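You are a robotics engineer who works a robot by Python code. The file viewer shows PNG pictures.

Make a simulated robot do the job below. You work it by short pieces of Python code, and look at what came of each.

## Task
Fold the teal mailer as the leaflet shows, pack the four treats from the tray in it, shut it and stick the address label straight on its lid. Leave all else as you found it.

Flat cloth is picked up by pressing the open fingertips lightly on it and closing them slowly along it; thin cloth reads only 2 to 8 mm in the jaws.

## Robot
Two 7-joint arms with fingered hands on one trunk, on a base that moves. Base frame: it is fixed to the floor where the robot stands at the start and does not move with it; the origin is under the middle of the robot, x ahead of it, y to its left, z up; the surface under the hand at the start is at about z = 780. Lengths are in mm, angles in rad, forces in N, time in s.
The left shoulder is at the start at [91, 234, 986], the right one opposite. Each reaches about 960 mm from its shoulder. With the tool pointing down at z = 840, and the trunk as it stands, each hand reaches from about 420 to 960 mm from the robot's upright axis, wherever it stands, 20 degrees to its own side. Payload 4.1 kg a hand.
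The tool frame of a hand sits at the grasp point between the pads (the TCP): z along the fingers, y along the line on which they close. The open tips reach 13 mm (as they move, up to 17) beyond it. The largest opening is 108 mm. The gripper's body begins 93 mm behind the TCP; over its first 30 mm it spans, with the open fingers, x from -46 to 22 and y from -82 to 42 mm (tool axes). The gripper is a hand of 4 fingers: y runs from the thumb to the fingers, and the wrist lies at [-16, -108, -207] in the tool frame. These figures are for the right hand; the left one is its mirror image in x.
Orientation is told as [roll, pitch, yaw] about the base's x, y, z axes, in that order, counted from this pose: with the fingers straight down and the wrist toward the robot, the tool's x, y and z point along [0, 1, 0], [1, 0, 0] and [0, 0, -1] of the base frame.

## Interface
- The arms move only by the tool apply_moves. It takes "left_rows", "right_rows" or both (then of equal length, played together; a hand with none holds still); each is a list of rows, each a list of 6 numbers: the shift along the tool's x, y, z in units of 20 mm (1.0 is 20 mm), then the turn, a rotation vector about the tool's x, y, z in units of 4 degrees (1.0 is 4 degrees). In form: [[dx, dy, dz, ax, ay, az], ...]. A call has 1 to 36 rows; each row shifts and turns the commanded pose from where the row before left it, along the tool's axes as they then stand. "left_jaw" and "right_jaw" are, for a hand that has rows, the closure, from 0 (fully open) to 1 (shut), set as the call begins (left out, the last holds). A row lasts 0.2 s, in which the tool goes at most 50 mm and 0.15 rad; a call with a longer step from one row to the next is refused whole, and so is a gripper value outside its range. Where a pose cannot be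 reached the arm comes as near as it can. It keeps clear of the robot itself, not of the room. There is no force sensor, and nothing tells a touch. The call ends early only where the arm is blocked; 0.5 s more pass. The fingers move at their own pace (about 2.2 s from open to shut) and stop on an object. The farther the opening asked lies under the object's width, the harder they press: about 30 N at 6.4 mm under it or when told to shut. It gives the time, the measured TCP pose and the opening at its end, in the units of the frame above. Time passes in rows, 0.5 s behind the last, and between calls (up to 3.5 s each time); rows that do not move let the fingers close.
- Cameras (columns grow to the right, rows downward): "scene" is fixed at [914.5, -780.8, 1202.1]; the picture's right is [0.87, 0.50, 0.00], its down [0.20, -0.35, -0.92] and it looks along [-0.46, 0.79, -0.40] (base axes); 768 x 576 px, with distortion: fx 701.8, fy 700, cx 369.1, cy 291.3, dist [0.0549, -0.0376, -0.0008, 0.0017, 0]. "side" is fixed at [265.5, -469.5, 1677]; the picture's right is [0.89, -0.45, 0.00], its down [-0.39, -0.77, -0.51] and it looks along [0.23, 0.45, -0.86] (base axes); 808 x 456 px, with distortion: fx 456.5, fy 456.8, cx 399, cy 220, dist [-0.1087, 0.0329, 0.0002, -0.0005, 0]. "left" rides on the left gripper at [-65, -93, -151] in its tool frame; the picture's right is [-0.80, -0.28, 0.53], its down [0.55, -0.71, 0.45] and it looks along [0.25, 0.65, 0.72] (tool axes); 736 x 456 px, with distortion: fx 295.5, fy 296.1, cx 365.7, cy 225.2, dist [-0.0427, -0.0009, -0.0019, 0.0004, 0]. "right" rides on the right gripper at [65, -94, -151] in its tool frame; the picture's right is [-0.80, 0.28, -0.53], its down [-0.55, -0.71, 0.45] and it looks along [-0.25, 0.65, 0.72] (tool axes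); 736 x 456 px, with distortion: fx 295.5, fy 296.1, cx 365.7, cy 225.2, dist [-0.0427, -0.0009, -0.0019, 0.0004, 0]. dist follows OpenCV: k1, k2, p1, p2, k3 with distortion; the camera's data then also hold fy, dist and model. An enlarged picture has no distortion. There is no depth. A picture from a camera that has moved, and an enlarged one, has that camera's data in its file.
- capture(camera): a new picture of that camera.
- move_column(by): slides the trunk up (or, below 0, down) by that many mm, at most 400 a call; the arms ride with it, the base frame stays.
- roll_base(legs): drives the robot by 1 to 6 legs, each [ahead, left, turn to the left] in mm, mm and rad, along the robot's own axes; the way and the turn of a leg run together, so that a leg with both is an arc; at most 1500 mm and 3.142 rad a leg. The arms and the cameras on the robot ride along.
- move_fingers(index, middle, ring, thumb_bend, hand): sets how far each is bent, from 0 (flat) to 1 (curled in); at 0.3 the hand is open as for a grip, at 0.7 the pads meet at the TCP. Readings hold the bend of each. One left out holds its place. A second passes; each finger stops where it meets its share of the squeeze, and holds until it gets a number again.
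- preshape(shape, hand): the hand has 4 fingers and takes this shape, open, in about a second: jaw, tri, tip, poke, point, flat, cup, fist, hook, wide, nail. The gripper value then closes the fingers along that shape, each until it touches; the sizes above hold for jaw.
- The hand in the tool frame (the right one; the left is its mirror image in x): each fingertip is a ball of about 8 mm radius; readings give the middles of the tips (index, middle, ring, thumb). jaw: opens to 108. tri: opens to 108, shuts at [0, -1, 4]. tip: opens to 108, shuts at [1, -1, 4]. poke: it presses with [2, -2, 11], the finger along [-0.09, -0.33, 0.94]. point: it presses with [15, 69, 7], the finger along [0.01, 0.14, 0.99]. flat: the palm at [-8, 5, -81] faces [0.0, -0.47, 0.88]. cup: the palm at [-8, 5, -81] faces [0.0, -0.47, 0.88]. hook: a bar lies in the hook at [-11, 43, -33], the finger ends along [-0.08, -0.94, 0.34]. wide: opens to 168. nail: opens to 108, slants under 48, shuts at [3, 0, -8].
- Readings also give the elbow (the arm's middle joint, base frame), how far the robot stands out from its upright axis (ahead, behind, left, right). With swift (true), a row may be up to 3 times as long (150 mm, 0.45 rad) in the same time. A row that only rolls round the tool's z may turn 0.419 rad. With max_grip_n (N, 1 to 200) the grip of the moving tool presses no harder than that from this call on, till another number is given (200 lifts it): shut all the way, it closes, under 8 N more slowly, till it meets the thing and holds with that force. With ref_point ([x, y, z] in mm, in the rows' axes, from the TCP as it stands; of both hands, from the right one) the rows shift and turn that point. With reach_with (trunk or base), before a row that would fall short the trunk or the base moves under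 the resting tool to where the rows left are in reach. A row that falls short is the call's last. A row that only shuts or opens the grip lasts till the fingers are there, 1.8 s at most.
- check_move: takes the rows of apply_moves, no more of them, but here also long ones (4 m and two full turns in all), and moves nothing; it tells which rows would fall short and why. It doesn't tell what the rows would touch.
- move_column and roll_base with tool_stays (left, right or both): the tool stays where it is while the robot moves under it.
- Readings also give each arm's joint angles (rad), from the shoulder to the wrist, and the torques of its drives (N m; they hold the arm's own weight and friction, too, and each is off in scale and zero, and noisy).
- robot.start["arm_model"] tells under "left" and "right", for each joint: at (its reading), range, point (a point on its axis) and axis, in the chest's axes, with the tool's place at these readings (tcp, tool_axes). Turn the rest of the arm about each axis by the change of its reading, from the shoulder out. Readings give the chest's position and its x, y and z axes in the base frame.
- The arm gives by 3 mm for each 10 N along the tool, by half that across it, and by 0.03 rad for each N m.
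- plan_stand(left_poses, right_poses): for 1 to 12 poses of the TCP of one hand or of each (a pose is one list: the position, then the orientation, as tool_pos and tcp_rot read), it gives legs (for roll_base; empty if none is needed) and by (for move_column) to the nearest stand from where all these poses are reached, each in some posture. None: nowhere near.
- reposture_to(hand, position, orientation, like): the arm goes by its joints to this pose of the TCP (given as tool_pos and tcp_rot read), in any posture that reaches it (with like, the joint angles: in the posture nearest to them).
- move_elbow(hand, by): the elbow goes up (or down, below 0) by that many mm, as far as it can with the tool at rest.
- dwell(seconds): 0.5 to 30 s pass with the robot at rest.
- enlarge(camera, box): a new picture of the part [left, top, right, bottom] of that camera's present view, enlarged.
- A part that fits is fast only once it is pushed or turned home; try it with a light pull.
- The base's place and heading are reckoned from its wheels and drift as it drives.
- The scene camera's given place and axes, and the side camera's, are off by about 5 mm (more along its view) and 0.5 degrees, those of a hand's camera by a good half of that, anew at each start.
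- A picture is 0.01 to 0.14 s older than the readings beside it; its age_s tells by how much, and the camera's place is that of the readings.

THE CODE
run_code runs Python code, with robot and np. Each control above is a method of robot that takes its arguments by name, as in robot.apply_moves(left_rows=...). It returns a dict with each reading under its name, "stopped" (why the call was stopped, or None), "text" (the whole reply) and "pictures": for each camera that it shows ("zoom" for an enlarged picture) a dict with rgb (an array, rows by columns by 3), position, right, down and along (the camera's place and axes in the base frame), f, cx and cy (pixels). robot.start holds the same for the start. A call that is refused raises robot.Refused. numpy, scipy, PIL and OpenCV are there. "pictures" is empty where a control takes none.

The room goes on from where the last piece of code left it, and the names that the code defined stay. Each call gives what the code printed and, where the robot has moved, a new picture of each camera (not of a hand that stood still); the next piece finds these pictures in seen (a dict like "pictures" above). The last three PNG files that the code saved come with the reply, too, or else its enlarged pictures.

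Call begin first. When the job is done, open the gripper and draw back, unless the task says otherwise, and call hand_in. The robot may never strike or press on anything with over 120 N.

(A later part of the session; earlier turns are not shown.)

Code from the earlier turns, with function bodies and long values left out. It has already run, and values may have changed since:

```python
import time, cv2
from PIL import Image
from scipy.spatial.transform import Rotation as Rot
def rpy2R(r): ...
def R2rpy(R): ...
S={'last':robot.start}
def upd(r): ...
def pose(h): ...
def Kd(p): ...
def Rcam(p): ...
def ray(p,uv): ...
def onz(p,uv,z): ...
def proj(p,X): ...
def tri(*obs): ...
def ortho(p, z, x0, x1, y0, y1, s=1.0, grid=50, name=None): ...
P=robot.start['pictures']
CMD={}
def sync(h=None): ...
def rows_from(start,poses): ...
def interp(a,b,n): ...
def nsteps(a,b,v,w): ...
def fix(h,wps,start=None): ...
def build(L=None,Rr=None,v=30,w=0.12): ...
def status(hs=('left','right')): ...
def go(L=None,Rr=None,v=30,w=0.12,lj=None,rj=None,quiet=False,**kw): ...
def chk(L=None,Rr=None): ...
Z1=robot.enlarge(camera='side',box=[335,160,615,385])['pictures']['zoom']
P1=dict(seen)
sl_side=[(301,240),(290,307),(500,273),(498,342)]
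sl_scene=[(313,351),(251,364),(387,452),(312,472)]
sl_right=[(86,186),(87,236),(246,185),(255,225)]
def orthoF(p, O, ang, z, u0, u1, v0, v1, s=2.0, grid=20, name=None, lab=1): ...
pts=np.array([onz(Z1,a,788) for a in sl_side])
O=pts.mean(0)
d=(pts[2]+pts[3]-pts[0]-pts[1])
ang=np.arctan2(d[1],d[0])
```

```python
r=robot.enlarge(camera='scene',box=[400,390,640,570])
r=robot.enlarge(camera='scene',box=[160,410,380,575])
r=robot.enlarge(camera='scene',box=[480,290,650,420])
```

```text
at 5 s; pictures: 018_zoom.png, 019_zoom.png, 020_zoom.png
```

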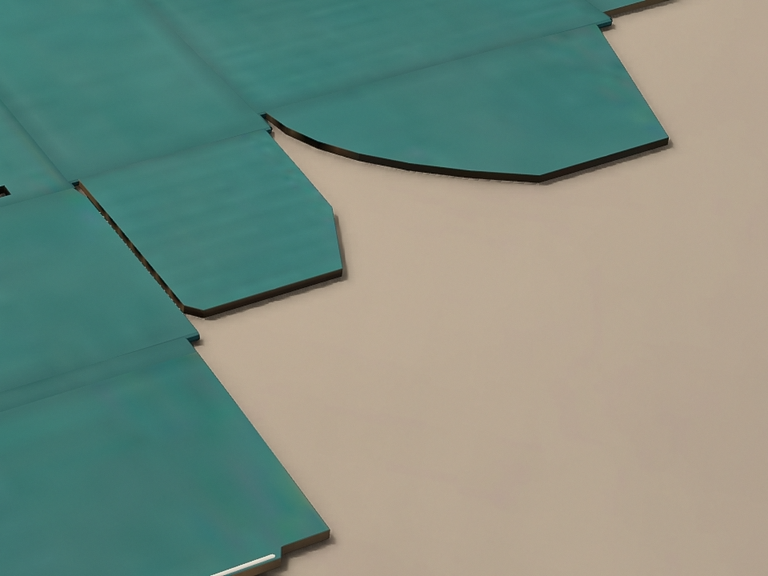

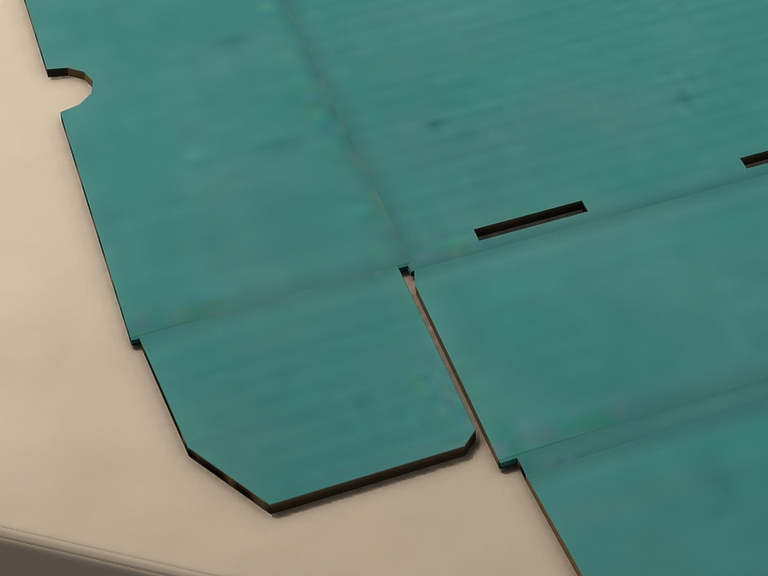

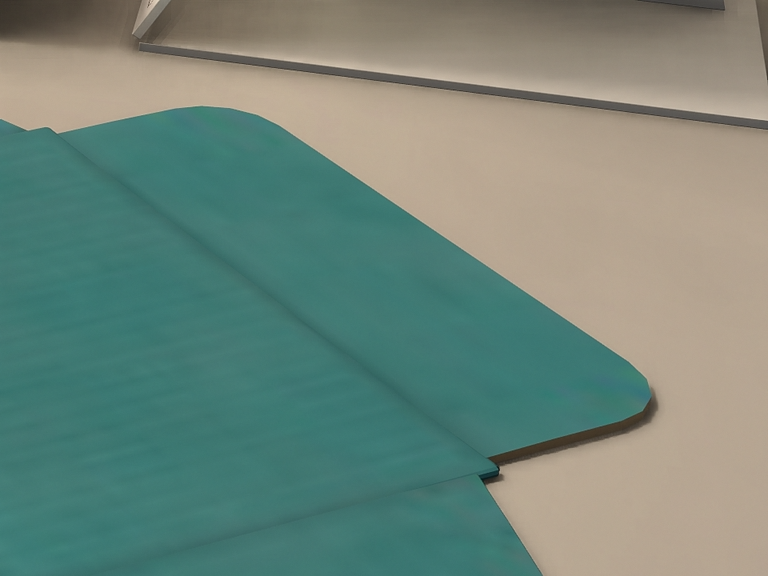

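```python
AM=robot.start['arm_model']
def rotv(a,t):
    K=np.array([[0,-a[2],a[1]],[a[2],0,-a[0]],[-a[1],a[0],0]]); return np.eye(3)+np.sin(t)*K+(1-np.cos(t))*K@K
MOD={}
for h in AM:
    m=AM[h]; ax=np.array(m['axis']); ax/=np.linalg.norm(ax,axis=1)[:,None]
    T=np.array(m['tool_axes']).T; u,s,vt=np.linalg.svd(T)
    MOD[h]=dict(at=np.array(m['at']),rng=np.array(m['range']),pt=np.array(m['point']),ax=ax,tcp=np.array(m['tcp']),T=u@vt)
def fk(h,q):
    m=MOD[h]; R=np.eye(3); t=np.zeros(3); pts=[];axs=[]
    for i in range(7):
        pts.append(R@m['pt'][i]+t); axs.append(R@m['ax'][i])
        Ri=rotv(m['ax'][i],q[i]-m['at'][i]); t=t+R@(m['pt'][i]-Ri@m['pt'][i]); R=R@Ri
    return R@m['tcp']+t, R@m['T'], np.array(pts), np.array(axs)
def chest():
    r=S['last']; return np.array(r['chest position']), np.array(r['chest axes']).T
def ik(h,p,R,q0,ch=None,it=60,marg=0.03):
    c,C=ch or chest(); p=C.T@(np.array(p)-c); R=C.T@R; q=np.array(q0,float); rng=MOD[h]['rng']
    for k in range(it):
        x,X,pts,axs=fk(h,q); e=np.r_[(p-x)/300,Rot.from_matrix(R@X.T).as_rotvec()]
        if np.linalg.norm(e)<2e-4: break
        J=np.r_[np.cross(axs,x-pts).T/300,axs.T]
        mid=rng.mean(1); half=(rng[:,1]-rng[:,0])/2; z=(q-mid)/half
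        Wt=1/(1+8*np.abs(z)**8); 
        Jp=(Wt[:,None]*J.T)@np.linalg.inv(J@(Wt[:,None]*J.T)+1e-3*np.eye(6))
        dq=Jp@e
        dq*=min(1,0.4/np.abs(dq).max()); q=np.clip(q+dq,rng[:,0]+marg,rng[:,1]-marg)
    x,X,pts,axs=fk(h,q)
    return q,np.linalg.norm(p-x),np.linalg.norm(Rot.from_matrix(R@X.T).as_rotvec()),(C@pts.T).T+c
for h in ('left','right'):
    c,C=chest(); x,X,pts,_=fk(h,S['last'][h+'_joint angles']); print(C@x+c,R2rpy(C@X),(C@pts.T).T+c)
ortho(P1['right'],0,-600,1200,-1700,100,0.5,grid=200,name='o1.png')
ortho(P1['side'],0,-600,1200,-1100,700,0.5,grid=200,name='o2.png')
```

```text
[ 464.36657825  380.88596089 1050.94046895] [-0.00541612 -0.20046845  0.45049232] [[  68.03406     165.38672     968.68423   ]
 [  89.40841922  233.87650416  985.38961166]
 [  95.65493291  343.85293824 1017.94944315]
 [ 133.78552271  593.21137366 1113.68903782]
 [ 196.73323913  510.4522188  1150.36121769]
 [ 324.26456663  332.29830388 1232.07985106]
 [ 361.43298317  350.10072327 1195.6539982 ]]
[ 449.93653671 -465.97091931 1080.27996053] [ 0.00193766 -0.00788835  0.17889061] [[  67.9684     -165.91331     968.9511    ]
 [  83.05009078 -237.7507499   974.7671336 ]
 [ 113.36896858 -348.51713791  975.74105673]
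 [ 199.66923636 -602.44584299 1005.41640338]
 [ 258.31232096 -610.6202859  1098.47829429]
 [ 344.7698948  -501.86327021 1286.39155909]
 [ 377.68208896 -495.80996854 1242.74059479]]
at 5 s; pictures: o1.png, o2.png
```

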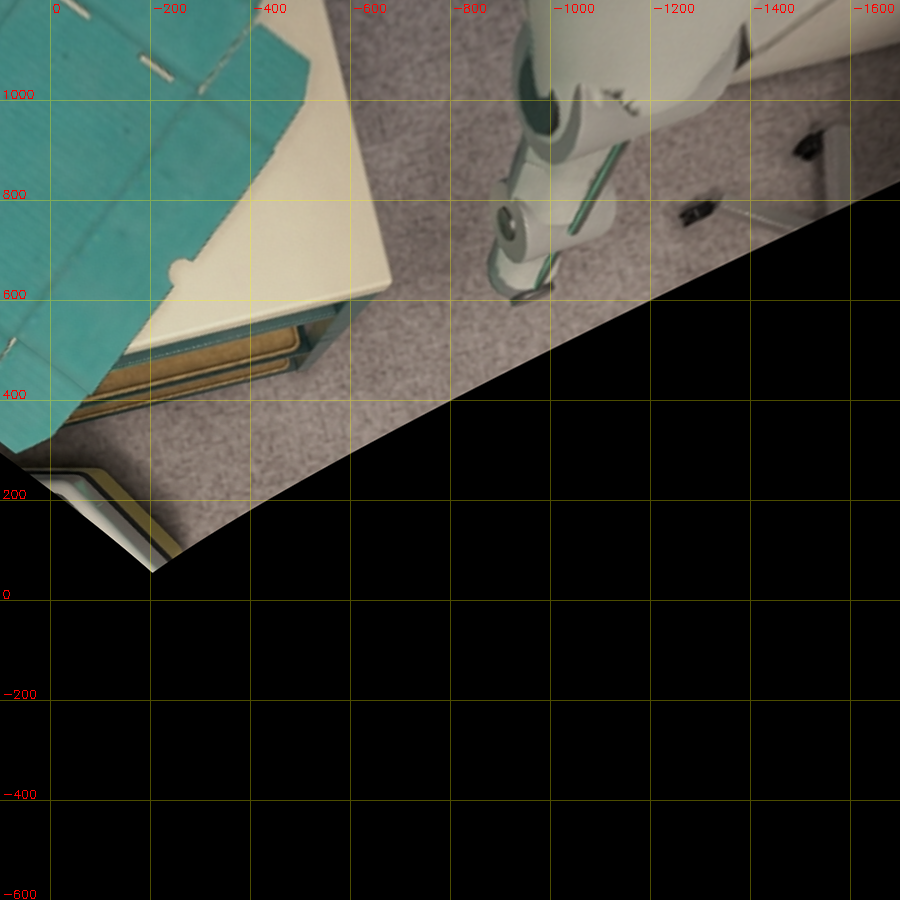

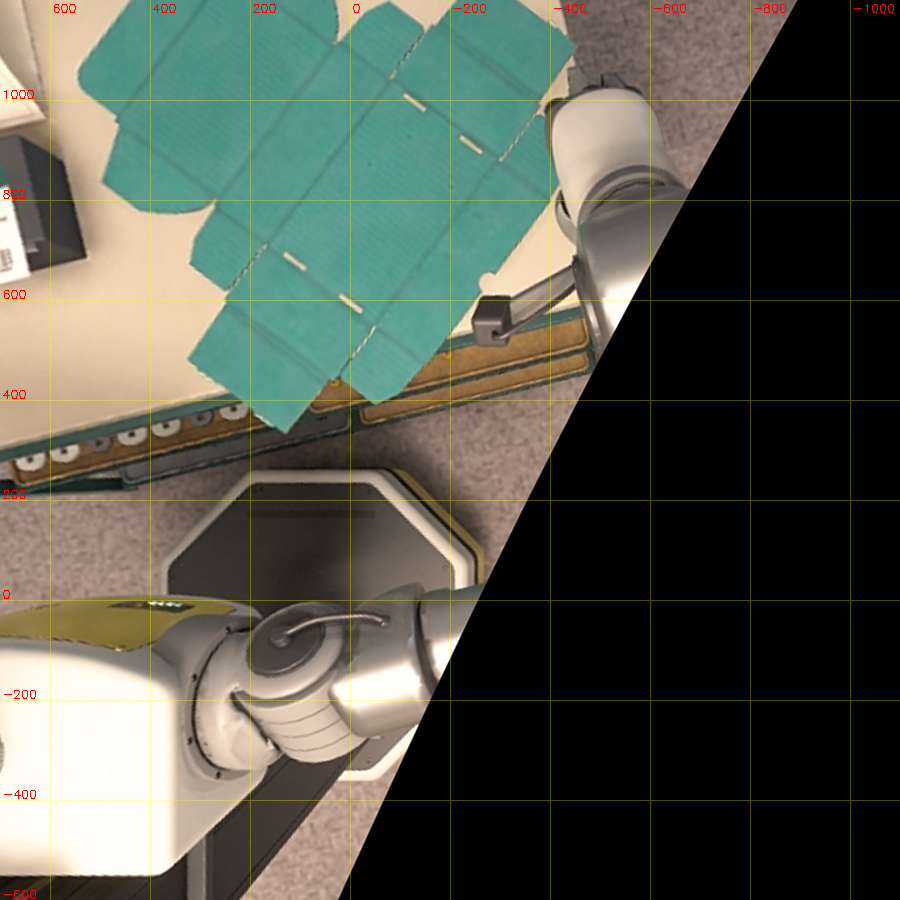

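```python
_go=go
def go(L=None,Rr=None,v=30,w=0.12,lj=None,rj=None,quiet=False,**kw):
    seq=build(L,Rr,v,w); n=len(next(iter(seq.values())))
    for i in range(0,n,36):
        a=dict(kw)
        for h in seq: a[h+'_rows']=rows_from(CMD[h],seq[h][i:i+36])
        if i==0:
            if lj is not None: a['left_jaw']=lj
            if rj is not None: a['right_jaw']=rj
        r=upd(robot.apply_moves(**a))
        for h in seq: CMD[h]=seq[h][min(i+36,n)-1]
        ex=extra(r)
        if ex: print('NOTE:',ex)
        if r['stopped'] or 'out of reach' in ex or 'short' in ex:
            status(list(seq))
            for h in seq: sync(h)
            return False
    if not quiet: status(list(seq))
    return True
def extra(r):
    skip=('clock','left_','right_','trunk travel','robot x','stands out','chest ')
    return ' | '.join(l for l in r['text'].split('\n') if not l.startswith(skip))
sync()
T=([330,-600,1080],rpy2R([0,-0.2,-1.3]))
print(chk(Rr=[T])['text'])
print(ik('right',*T,S['last']['right_joint angles'])[:3])
```

```text
right hand would fall short: row 1 (row 1: joint 1, 6 at its end (1 is at the shoulder); short by 22.0 mm and 0.192 rad; another posture of the arm reaches the last pose; with reach_with the robot looks for a place from which the rows are in reach)
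right fingertips at the last pose, as now bent (base frame): [[356.0, -656.0, 1089.0], [338.0, -662.0, 1090.0], [320.0, -666.0, 1094.0], [308.0, -545.0, 1067.0]]
(array([-1.12192   ,  1.737196  ,  1.9316899 ,  1.87851618, -2.01853235,
        1.97713   , -1.97613744]), np.float64(38.63014910519194), np.float64(0.17582694129295753))
at 5 s; pictures: scene, side
```

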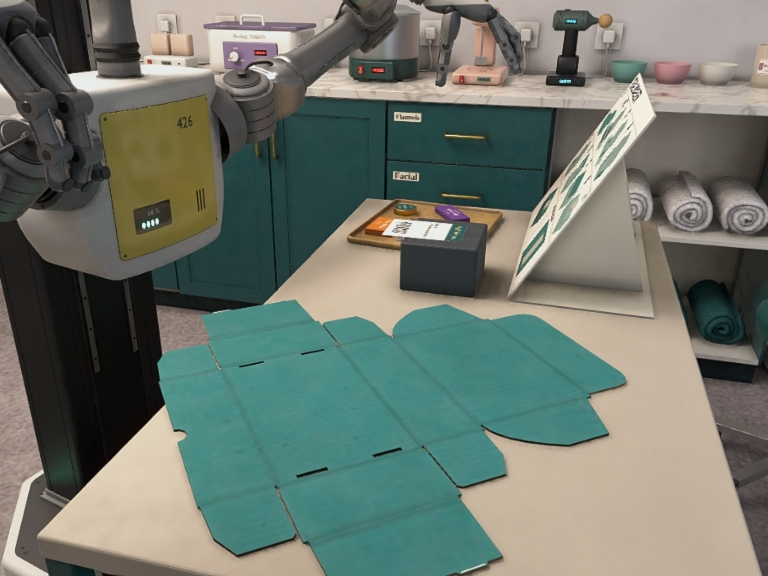

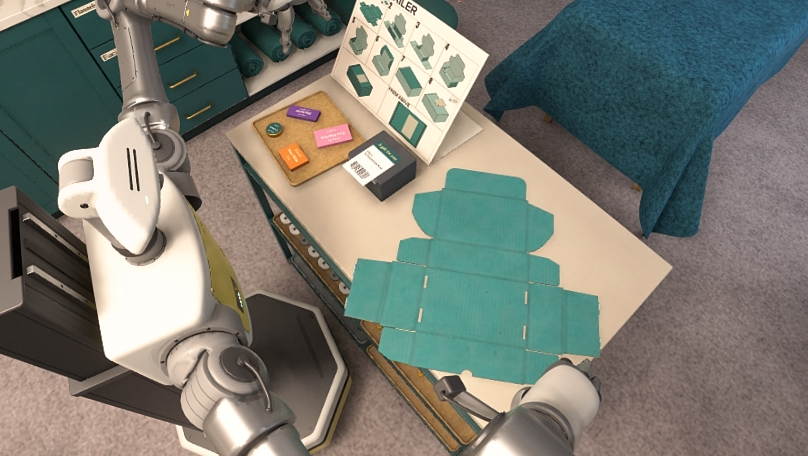

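```python
qA=np.array([1.2,1.2,-0.5,1.9,1.3,-1.7,0.9]); qB=np.array([1.2,1.46,-0.35,1.86,-1.64,1.77,-2.48])
t0=time.time()
for dz in (0,150,300):
  for X in ((500,-50,800),(620,-50,800),(720,-50,800),(620,-200,800)):
    for pitch in (0,-0.5):
      out=[]
      for q0 in (qA,qB):
        ch=(np.array([0,0,968+dz]),np.eye(3))
        ok=[]
        qs,e,a,_=ik('right',X,rpy2R([0,pitch,0.5]),q0,ch)
        for sgn in (1,-1):
            q=qs
            for yaw in np.arange(0.5,0.5+sgn*3.1,sgn*0.2):
                q,e,a,_=ik('right',X,rpy2R([0,pitch,yaw]),q,ch,it=30)
                if e<2 and a<0.01: ok.append(yaw)
                else: break
        out.append((round(min(ok),1),round(max(ok),1)) if ok else None)
      print(dz,X,pitch,[tuple(map(float,o)) if o else None for o in out])
print(time.time()-t0)
```

```text
0 (500, -50, 800) 0 [(-0.9, 3.5), (-2.5, 0.9)]
0 (500, -50, 800) -0.5 [None, (0.5, 3.1)]
0 (620, -50, 800) 0 [(-2.3, 3.5), (-2.5, 0.7)]
0 (620, -50, 800) -0.5 [(-0.9, 2.5), (-1.7, 0.9)]
0 (720, -50, 800) 0 [(-1.9, 2.3), (-1.7, 0.5)]
0 (720, -50, 800) -0.5 [(-1.3, 1.9), (-1.3, 0.7)]
0 (620, -200, 800) 0 [(-2.3, 3.5), (-2.5, 0.5)]
0 (620, -200, 800) -0.5 [(-1.5, 2.3), (-1.9, 0.7)]
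150 (500, -50, 800) 0 [(-0.9, 3.5), (-2.5, 1.1)]
150 (500, -50, 800) -0.5 [(-1.1, 3.3), (0.5, 2.9)]
150 (620, -50, 800) 0 [(-1.5, 3.5), (-2.5, 0.7)]
150 (620, -50, 800) -0.5 [(-1.1, 2.3), (0.5, 2.3)]
150 (720, -50, 800) 0 [(-0.9, 2.1), (-1.7, 0.5)]
150 (720, -50, 800) -0.5 [(-1.3, 1.7), (0.5, 1.7)]
150 (620, -200, 800) 0 [(-1.5, 3.5), (-2.5, 0.5)]
150 (620, -200, 800) -0.5 [(-1.7, 2.3), (0.3, 2.3)]
300 (500, -50, 800) 0 [(-1.3, 3.5), (-2.5, 2.3)]
300 (500, -50, 800) -0.5 [(-1.3, 2.9), None]
300 (620, -50, 800) 0 [(-2.3, 3.5), (-2.5, 0.7)]
300 (620, -50, 800) -0.5 [(-1.5, 1.9), (0.5, 1.9)]
300 (720, -50, 800) 0 [(-1.5, 1.7), (-1.3, 0.5)]
300 (720, -50, 800) -0.5 [(-1.1, 1.5), (0.5, 1.3)]
300 (620, -200, 800) 0 [(-2.5, 3.5), (-2.5, 0.5)]
300 (620, -200, 800) -0.5 [(-1.9, 1.9), (0.3, 1.7)]
3.374856472015381
at 5 s; pictures: none, as the robot has not moved
```

```python
W=[([520,-480,1060],rpy2R([0,0,-0.5])),([480,-560,1020],rpy2R([0,0,-1.5])),([380,-620,1000],rpy2R([0,0.0,-2.2]))]
print(chk(Rr=W)['text'])
q=S['last']['right_joint angles']
for s in build(Rr=W)['right']:
    q,e,a,pts=ik('right',*s,q)
print(q,e,a,pts)
```

```text
right hand would fall short: row 3 (row 3: joint 3, 6 at its end (1 is at the shoulder); short by 56.0 mm and 0.332 rad; another posture of the arm reaches the last pose; with reach_with the robot looks for a place from which the rows are in reach)
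right fingertips at the last pose, as now bent (base frame): [[352.0, -675.0, 997.0], [336.0, -665.0, 997.0], [322.0, -654.0, 1001.0], [411.0, -567.0, 999.0]]
[ 2.86270554  1.80504143 -2.53563     1.56805691 -1.7805279   1.97713
 -1.0908534 ] 64.72219350691883 0.2816712720803495 [[  67.9684     -165.91331     968.9511    ]
 [  73.84308404 -226.87136773 1009.83518581]
 [  75.93044399 -334.19879974 1050.64987837]
 [ 110.41447149 -580.45551954 1155.41926585]
 [ 210.87806142 -596.41705435 1198.06483836]
 [ 426.69777776 -512.70209201 1230.12810335]
 [ 422.28681888 -541.69221728 1183.59450347]]
at 5 s; pictures: scene, side
```

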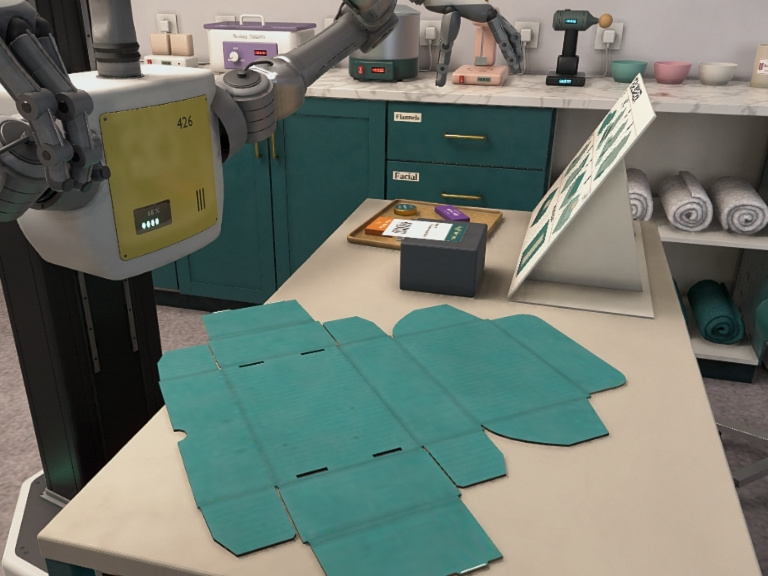

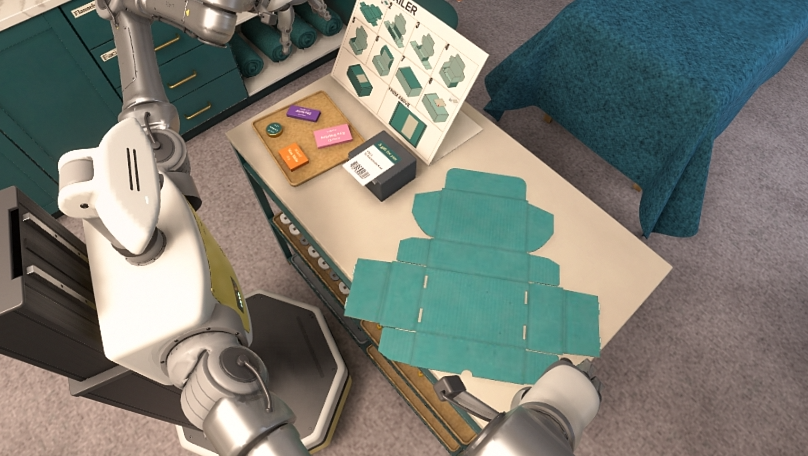

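```python
upd(robot.move_column(by=150)); sync()
W=[([520,-480,1150],rpy2R([0,0,-0.5])),([460,-560,1100],rpy2R([0,0,-1.8]))]
print(chk(Rr=W)['text'])
go(Rr=W)
```

```text
every row is in reach
right fingertips at the last pose, as now bent (base frame): [[455.0, -620.0, 1098.0], [436.0, -616.0, 1098.0], [418.0, -612.0, 1102.0], [467.0, -497.0, 1100.0]]
NOTE: right joints allow a turn about the tool's z of: [0.873, -1.571]
right pos [ 459.5 -559.3 1101.2] rpy [-0.005 -0.002 -1.798] err [-0.5  0.7  1.2] [-0.001  0.005  0.002] w 108.0 q [ 2.04  1.75 -1.78  1.72 -1.79  2.02 -1.19] elb [ 161. -580. 1288.]
at 12 s; pictures: scene, right, left, side
```

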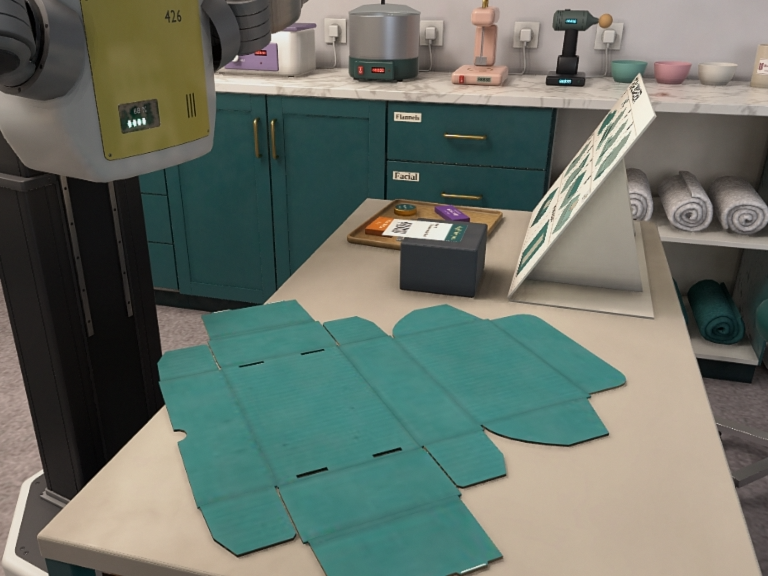

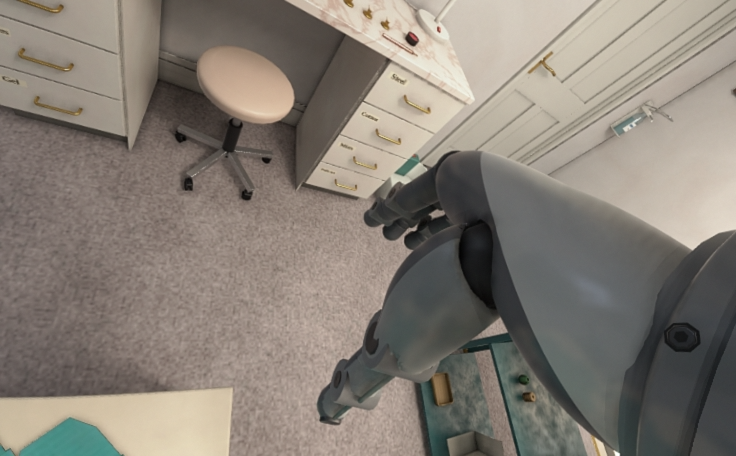

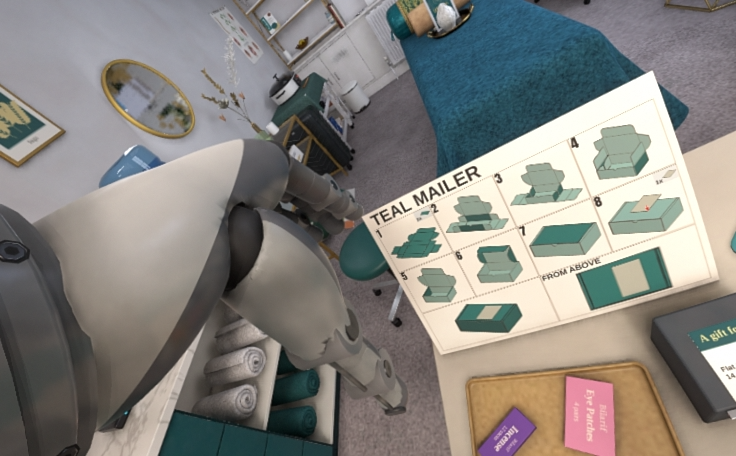

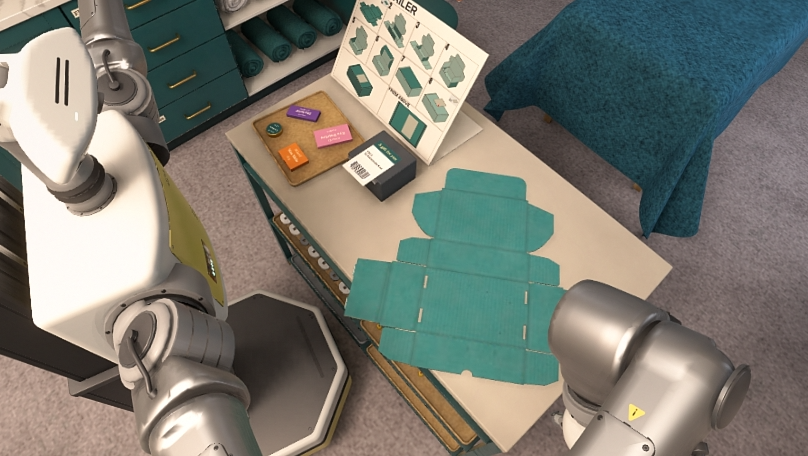

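```python
PA=seen['right']
W=[([500,-480,1080],rpy2R([0,0,-2.7]))]
print(chk(Rr=W)['text'])
go(Rr=W)
PB=robot.capture(camera='right')['pictures']['right']
ortho(PB,0,-900,900,-1700,100,0.5,grid=200,name='o1.png')
```

```text
every row is in reach
right fingertips at the last pose, as now bent (base frame): [[448.0, -512.0, 1078.0], [439.0, -495.0, 1078.0], [431.0, -479.0, 1082.0], [552.0, -445.0, 1080.0]]
NOTE: right joints allow a turn about the tool's z of: [3.316, -2.793]
right pos [ 499.3 -477.6 1082.8] rpy [-2.000e-03  1.000e-03 -2.698e+00] err [-0.7  2.4  2.8] [ 0.002 -0.     0.002] w 108.0 q [ 2.16  1.36 -2.27  1.39 -1.15  2.02 -0.3 ] elb [ 270. -510. 1339.]
at 14 s; pictures: scene, right, side, o1.png
```

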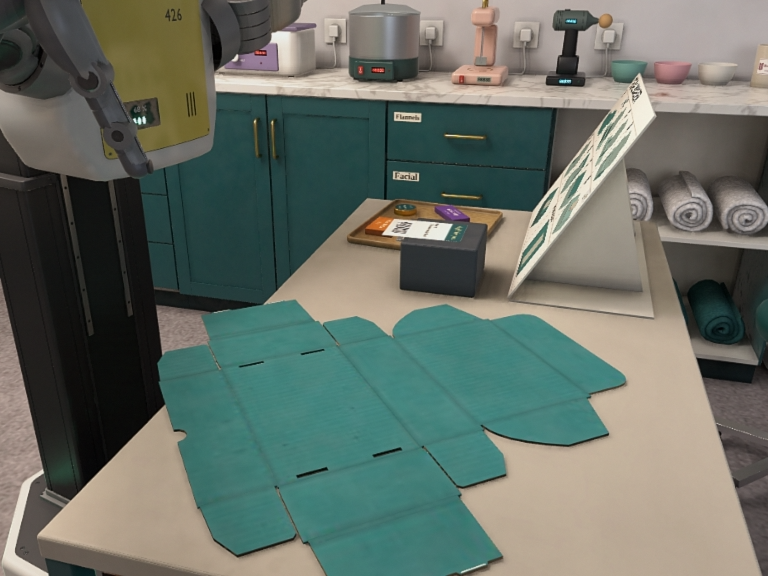

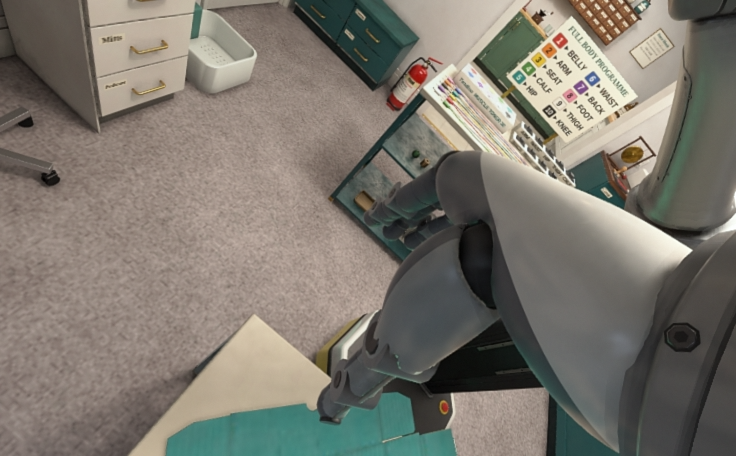

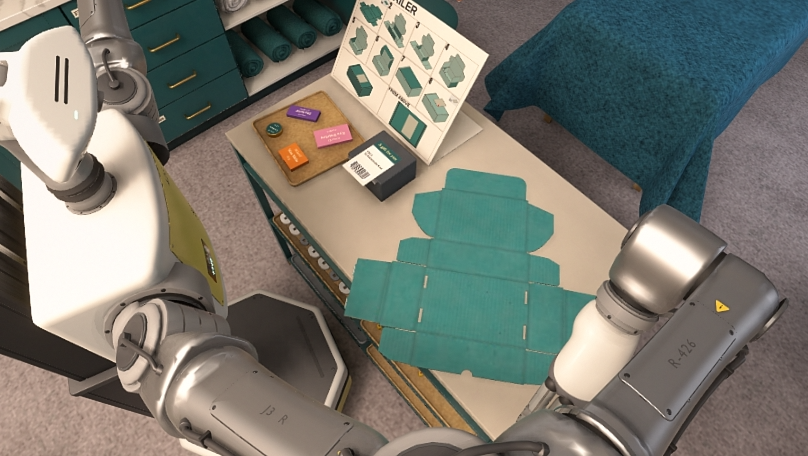

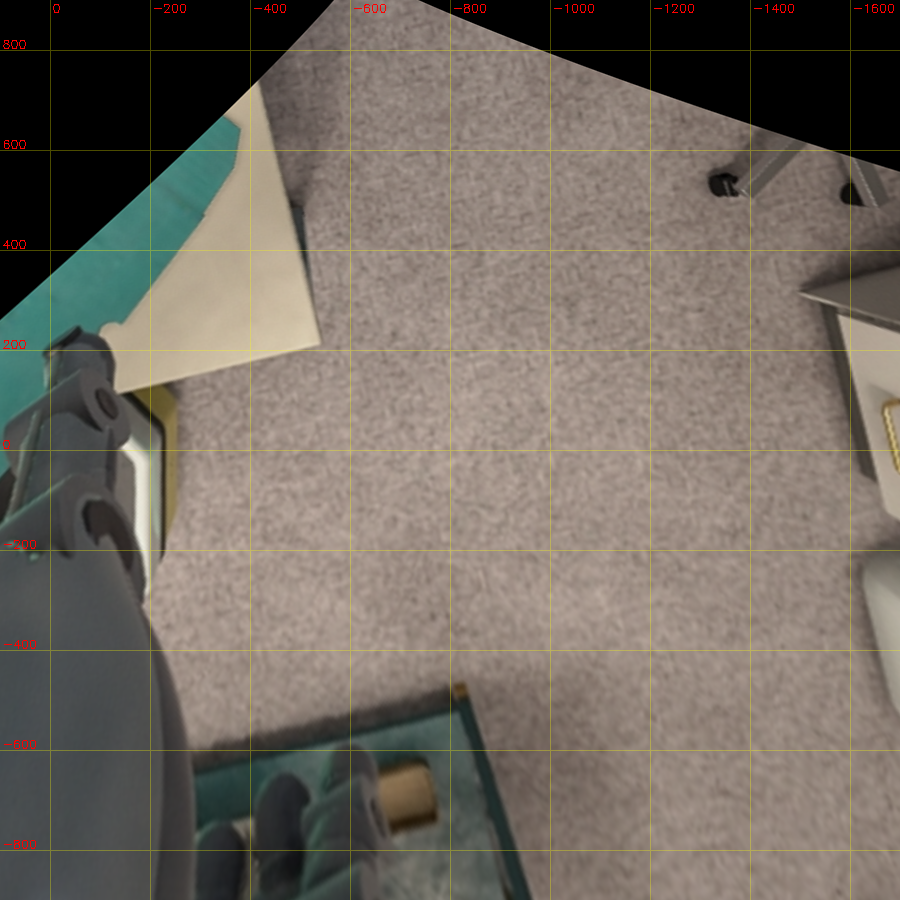

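```python
go(Rr=[([560,-450,1120],rpy2R([0,0,-1.2])),([600,-400,1150],rpy2R([0,-0.5,0]))])
T=([600,-380,1150],rpy2R([0,-0.5,0.3]))
q,e,a,pts=ik('right',*T,qA); print(q,e,a)
try:
    r=upd(robot.reposture_to(hand='right',position=T[0],orientation=list(map(float,R2rpy(T[1]))),like=[float(x) for x in q])); sync(); print(extra(r)); status()
except robot.Refused as ex: print('REF',ex)
```

```text
NOTE: right joints allow a turn about the tool's z of: [5.76, -0.175]
right pos [ 599.6 -398.2 1152.1] rpy [-0.005 -0.498  0.003] err [-0.4  1.8  2.1] [-0.004  0.002  0.001] w 108.0 q [ 2.3   1.86 -2.02  2.   -1.9   0.73 -2.34] elb [ 123. -590. 1276.]
[ 0.49945239  1.25341598  0.14294166  2.22712722  1.16188182 -1.22861276
  0.52351934] 0.0018434074622191618 4.1025843246197145e-06

left pos [ 469.1  381.4 1198.4] rpy [-0.004 -0.198  0.451] err [0. 0. 0.] [0. 0. 0.] w 107.6 q [ 1.35  1.81 -0.63  2.5   1.46 -1.68  1.48] elb [ 138.  596. 1260.]
right pos [ 599.5 -379.3 1150.4] rpy [ 0.004 -0.502  0.299] err [0. 0. 0.] [0. 0. 0.] w 108.0 q [ 0.4   1.51  0.06  2.23  1.21 -0.95  0.63] elb [ 162. -611. 1122.]
at 24 s; pictures: scene, right, side
```

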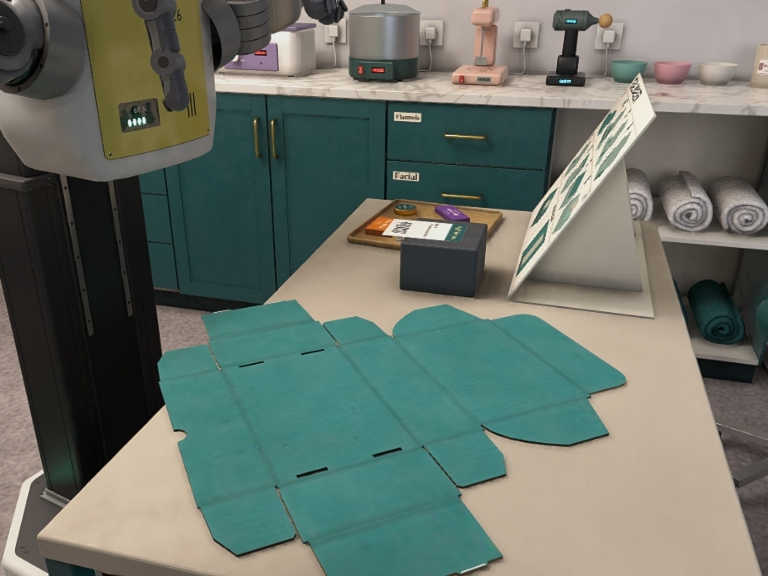

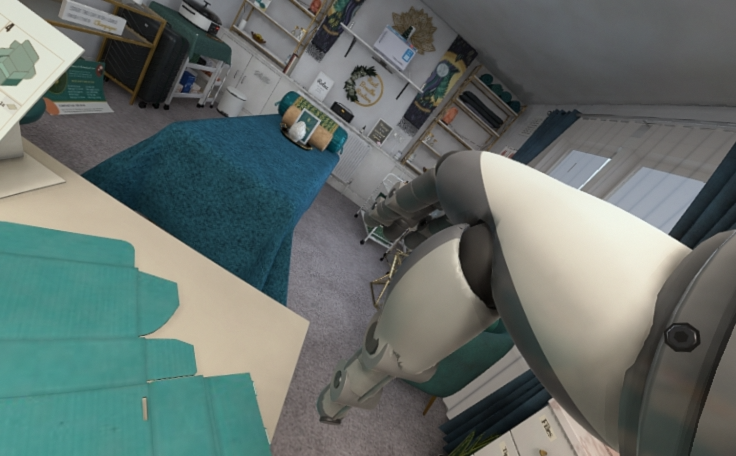

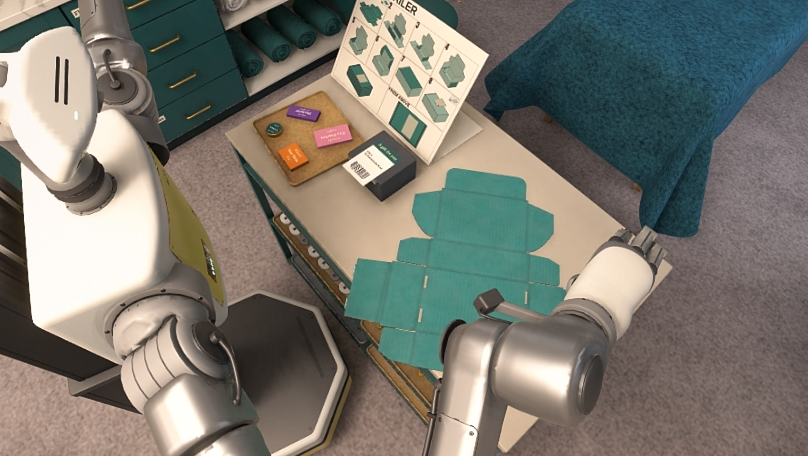

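```python
go(Rr=[([690,-390,990],rpy2R([0,0,0.52]))])
def shape(h,s):
    r=upd(robot.preshape(shape=s,hand=h)); return r
def jaw(h,c,n=1,**kw):
    return upd(robot.apply_moves(**{h+'_rows':[[0]*6]*n,h+'_jaw':c},**kw))
def tips(h):
    p,R=pose(h); return np.array(S['last'][h+'_fingertips'])@R.T+p
def zoom_at(cam,X,half,p=None):
    p=p or robot.start['pictures'][cam]
    c=proj(p,X)[0]; dist=(np.array(X)-p['position'])@p['along']; r=half/dist*p['f']
    H,W=p['rgb'].shape[:2]; rx=r*W/H
    b=[int(max(0,c[0]-rx)),int(max(0,c[1]-r)),int(min(W,c[0]+rx)),int(min(H,c[1]+r))]
    return robot.enlarge(camera=cam,box=b)['pictures']['zoom']
def side_view(p,h,y0=-130,y1=130,z0=-150,z1=30,s=2.2,x=0,grid=20):
    # resample picture on the tool's y-z plane
    P_,R=pose(h); W=int((y1-y0)*s);H=int((z1-z0)*s)
    yy,zz=np.meshgrid(y0+(np.arange(W)+.5)/s,z0+(np.arange(H)+.5)/s)
    X=np.stack([np.full_like(yy,x),yy,zz],-1).reshape(-1,3)@R.T+P_
    uv=proj(p,X).astype('f4')
    im=cv2.remap(np.ascontiguousarray(p['rgb']),uv[:,0].reshape(H,W),uv[:,1].reshape(H,W),cv2.INTER_CUBIC)
    ov=im.copy()
    for y in range(int(np.ceil(y0/grid)*grid),y1,grid): cv2.line(ov,(int((y-y0)*s),0),(int((y-y0)*s),H),(255,255,0),1); cv2.putText(ov,str(y),(int((y-y0)*s)-8,10),0,.35,(255,0,0),1)
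    for z in range(int(np.ceil(z0/grid)*grid),z1,grid): cv2.line(ov,(0,int((z-z0)*s)),(W,int((z-z0)*s)),(255,255,0),1); cv2.putText(ov,str(z),(0,int((z-z0)*s)),0,.35,(255,0,0),1)
    return cv2.addWeighted(ov,.35,im,.65,0)
# tilt the hand so the camera looks along tool x
Rv=np.array([P['scene']['along'],P['scene']['right'],P['scene']['down']]).T
u,s_,vt=np.linalg.svd(Rv); Rv=u@vt; print(np.linalg.det(Rv))
Xc=np.array(P['scene']['position'])+480*np.array(P['scene']['along'])
go(Rr=[(Xc+Rv@np.array([0,0,60]),Rv)])
ims=[]
def snap(lbl):
    z=zoom_at('scene',Xc,110); im=side_view(z,'right',x=-10); cv2.putText(im,lbl,(60,40),0,.7,(255,0,0),2); ims.append(im)
    print(lbl,S['last']['right_grip_width'],S['last']['right_bend'],S['last']['right_fingertips'])
snap('jaw0'); jaw('right',1.0); jaw('right',1.0); snap('jaw1')
for sname in ('wide','flat','point','poke'):
    shape('right',sname); snap(sname)
Image.fromarray(np.vstack([np.hstack(ims[i:i+2]) for i in (0,2,4)])).save('o1.png')
ims=[]
shape('right','nail'); snap('nail0')
for c in (0.55,0.7,0.85,1.0):
    jaw('right',c); snap('nail%.2f'%c)
shape('right','hook'); snap('hook')
Image.fromarray(np.vstack([np.hstack(ims[i:i+2]) for i in (0,2,4)])).save('o2.png')
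```

```text
NOTE: right joints allow a turn about the tool's z of: [3.491, -1.571]
right pos [ 690.6 -392.1  988.9] rpy [-0.002  0.     0.523] err [ 0.6 -2.1 -1.1] [-0.002 -0.001  0.003] w 108.0 q [ 0.88  1.23 -0.51  1.73  1.43 -1.27  0.09] elb [ 290. -559. 1082.]
0.9999999999999987
NOTE: right joints allow a turn about the tool's z of: [1.571, -3.142]
right pos [ 707.7 -422.3  953.5] rpy [-0.414  0.003  0.518] err [-0.  -2.1 -1.1] [-0.003  0.002 -0.003] w 108.0 q [ 0.8   1.23 -0.64  1.87  0.95 -1.18  0.13] elb [ 280. -565. 1069.]
jaw0 108.0 [0.3, 0.3, 0.3, 0.3] [[8.7, 60.9, 3.7], [-9.5, 61.5, 3.7], [-28.2, 61.6, 0.3], [-6.2, -61.4, 1.2]]
jaw1 0.0 [0.69, 0.74, 0.71, 0.76] [[9.7, 6.2, 5.8], [-10.9, -7.1, -0.7], [-26.6, 5.1, 0.2], [3.1, 1.8, 0.2]]
wide 156.2 [0.14, 0.15, 0.13, 0.0] [[10.4, 89.4, -17.0], [-8.9, 89.6, -17.3], [-28.2, 89.0, -20.5], [-10.1, -86.1, -11.0]]
flat 103.6 [0.03, 0.0, 0.02, 0.7] [[12.3, 100.1, -23.7], [-11.7, 116.6, -22.9], [-35.1, 102.9, -24.0], [13.3, 48.7, -24.1]]
point 0.0 [0.27, 0.96, 0.97, 0.96] [[14.8, 68.5, -1.1], [-11.5, -7.9, -55.3], [-26.7, -11.5, -62.8], [11.9, 35.9, -28.5]]
poke 0.0 [0.43, 0.92, 0.93, 0.0] [[-2.7, 39.5, 7.0], [-8.3, -3.9, -48.4], [-27.6, -6.5, -56.3], [9.2, 30.1, -13.6]]
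nail0 103.3 [0.32, 0.93, 0.95, 0.31] [[0.3, 57.0, 4.0], [-9.2, -4.0, -51.0], [-27.9, -8.0, -59.0], [-7.1, -57.8, 2.9]]
nail0.55 48.9 [0.58, 0.93, 0.95, 0.29] [[0.0, 31.4, -6.7], [-9.2, -4.0, -51.0], [-27.9, -8.0, -59.0], [-1.8, -32.6, -8.1]]
nail0.70 32.7 [0.67, 0.93, 0.95, 0.29] [[0.6, 23.7, -7.6], [-9.2, -4.0, -51.0], [-27.3, -8.2, -59.5], [-0.2, -24.7, -8.9]]
nail0.85 13.1 [0.72, 0.94, 0.96, 0.31] [[3.5, 12.7, -9.2], [-9.1, -4.3, -52.4], [-26.9, -6.8, -60.8], [2.2, -11.6, -10.4]]
nail1.00 0.0 [0.74, 0.94, 0.96, 0.28] [[3.5, 4.7, -8.2], [-8.7, -3.9, -53.0], [-27.8, -8.0, -61.6], [2.4, -5.2, -9.7]]
hook 40.0 [0.4, 0.49, 0.54, 0.76] [[9.7, 52.7, -11.8], [-10.8, 42.4, -11.4], [-30.4, 35.9, -15.8], [13.5, 48.2, -25.1]]
at 45 s; pictures: scene, right, side, o1.png, o2.png
```

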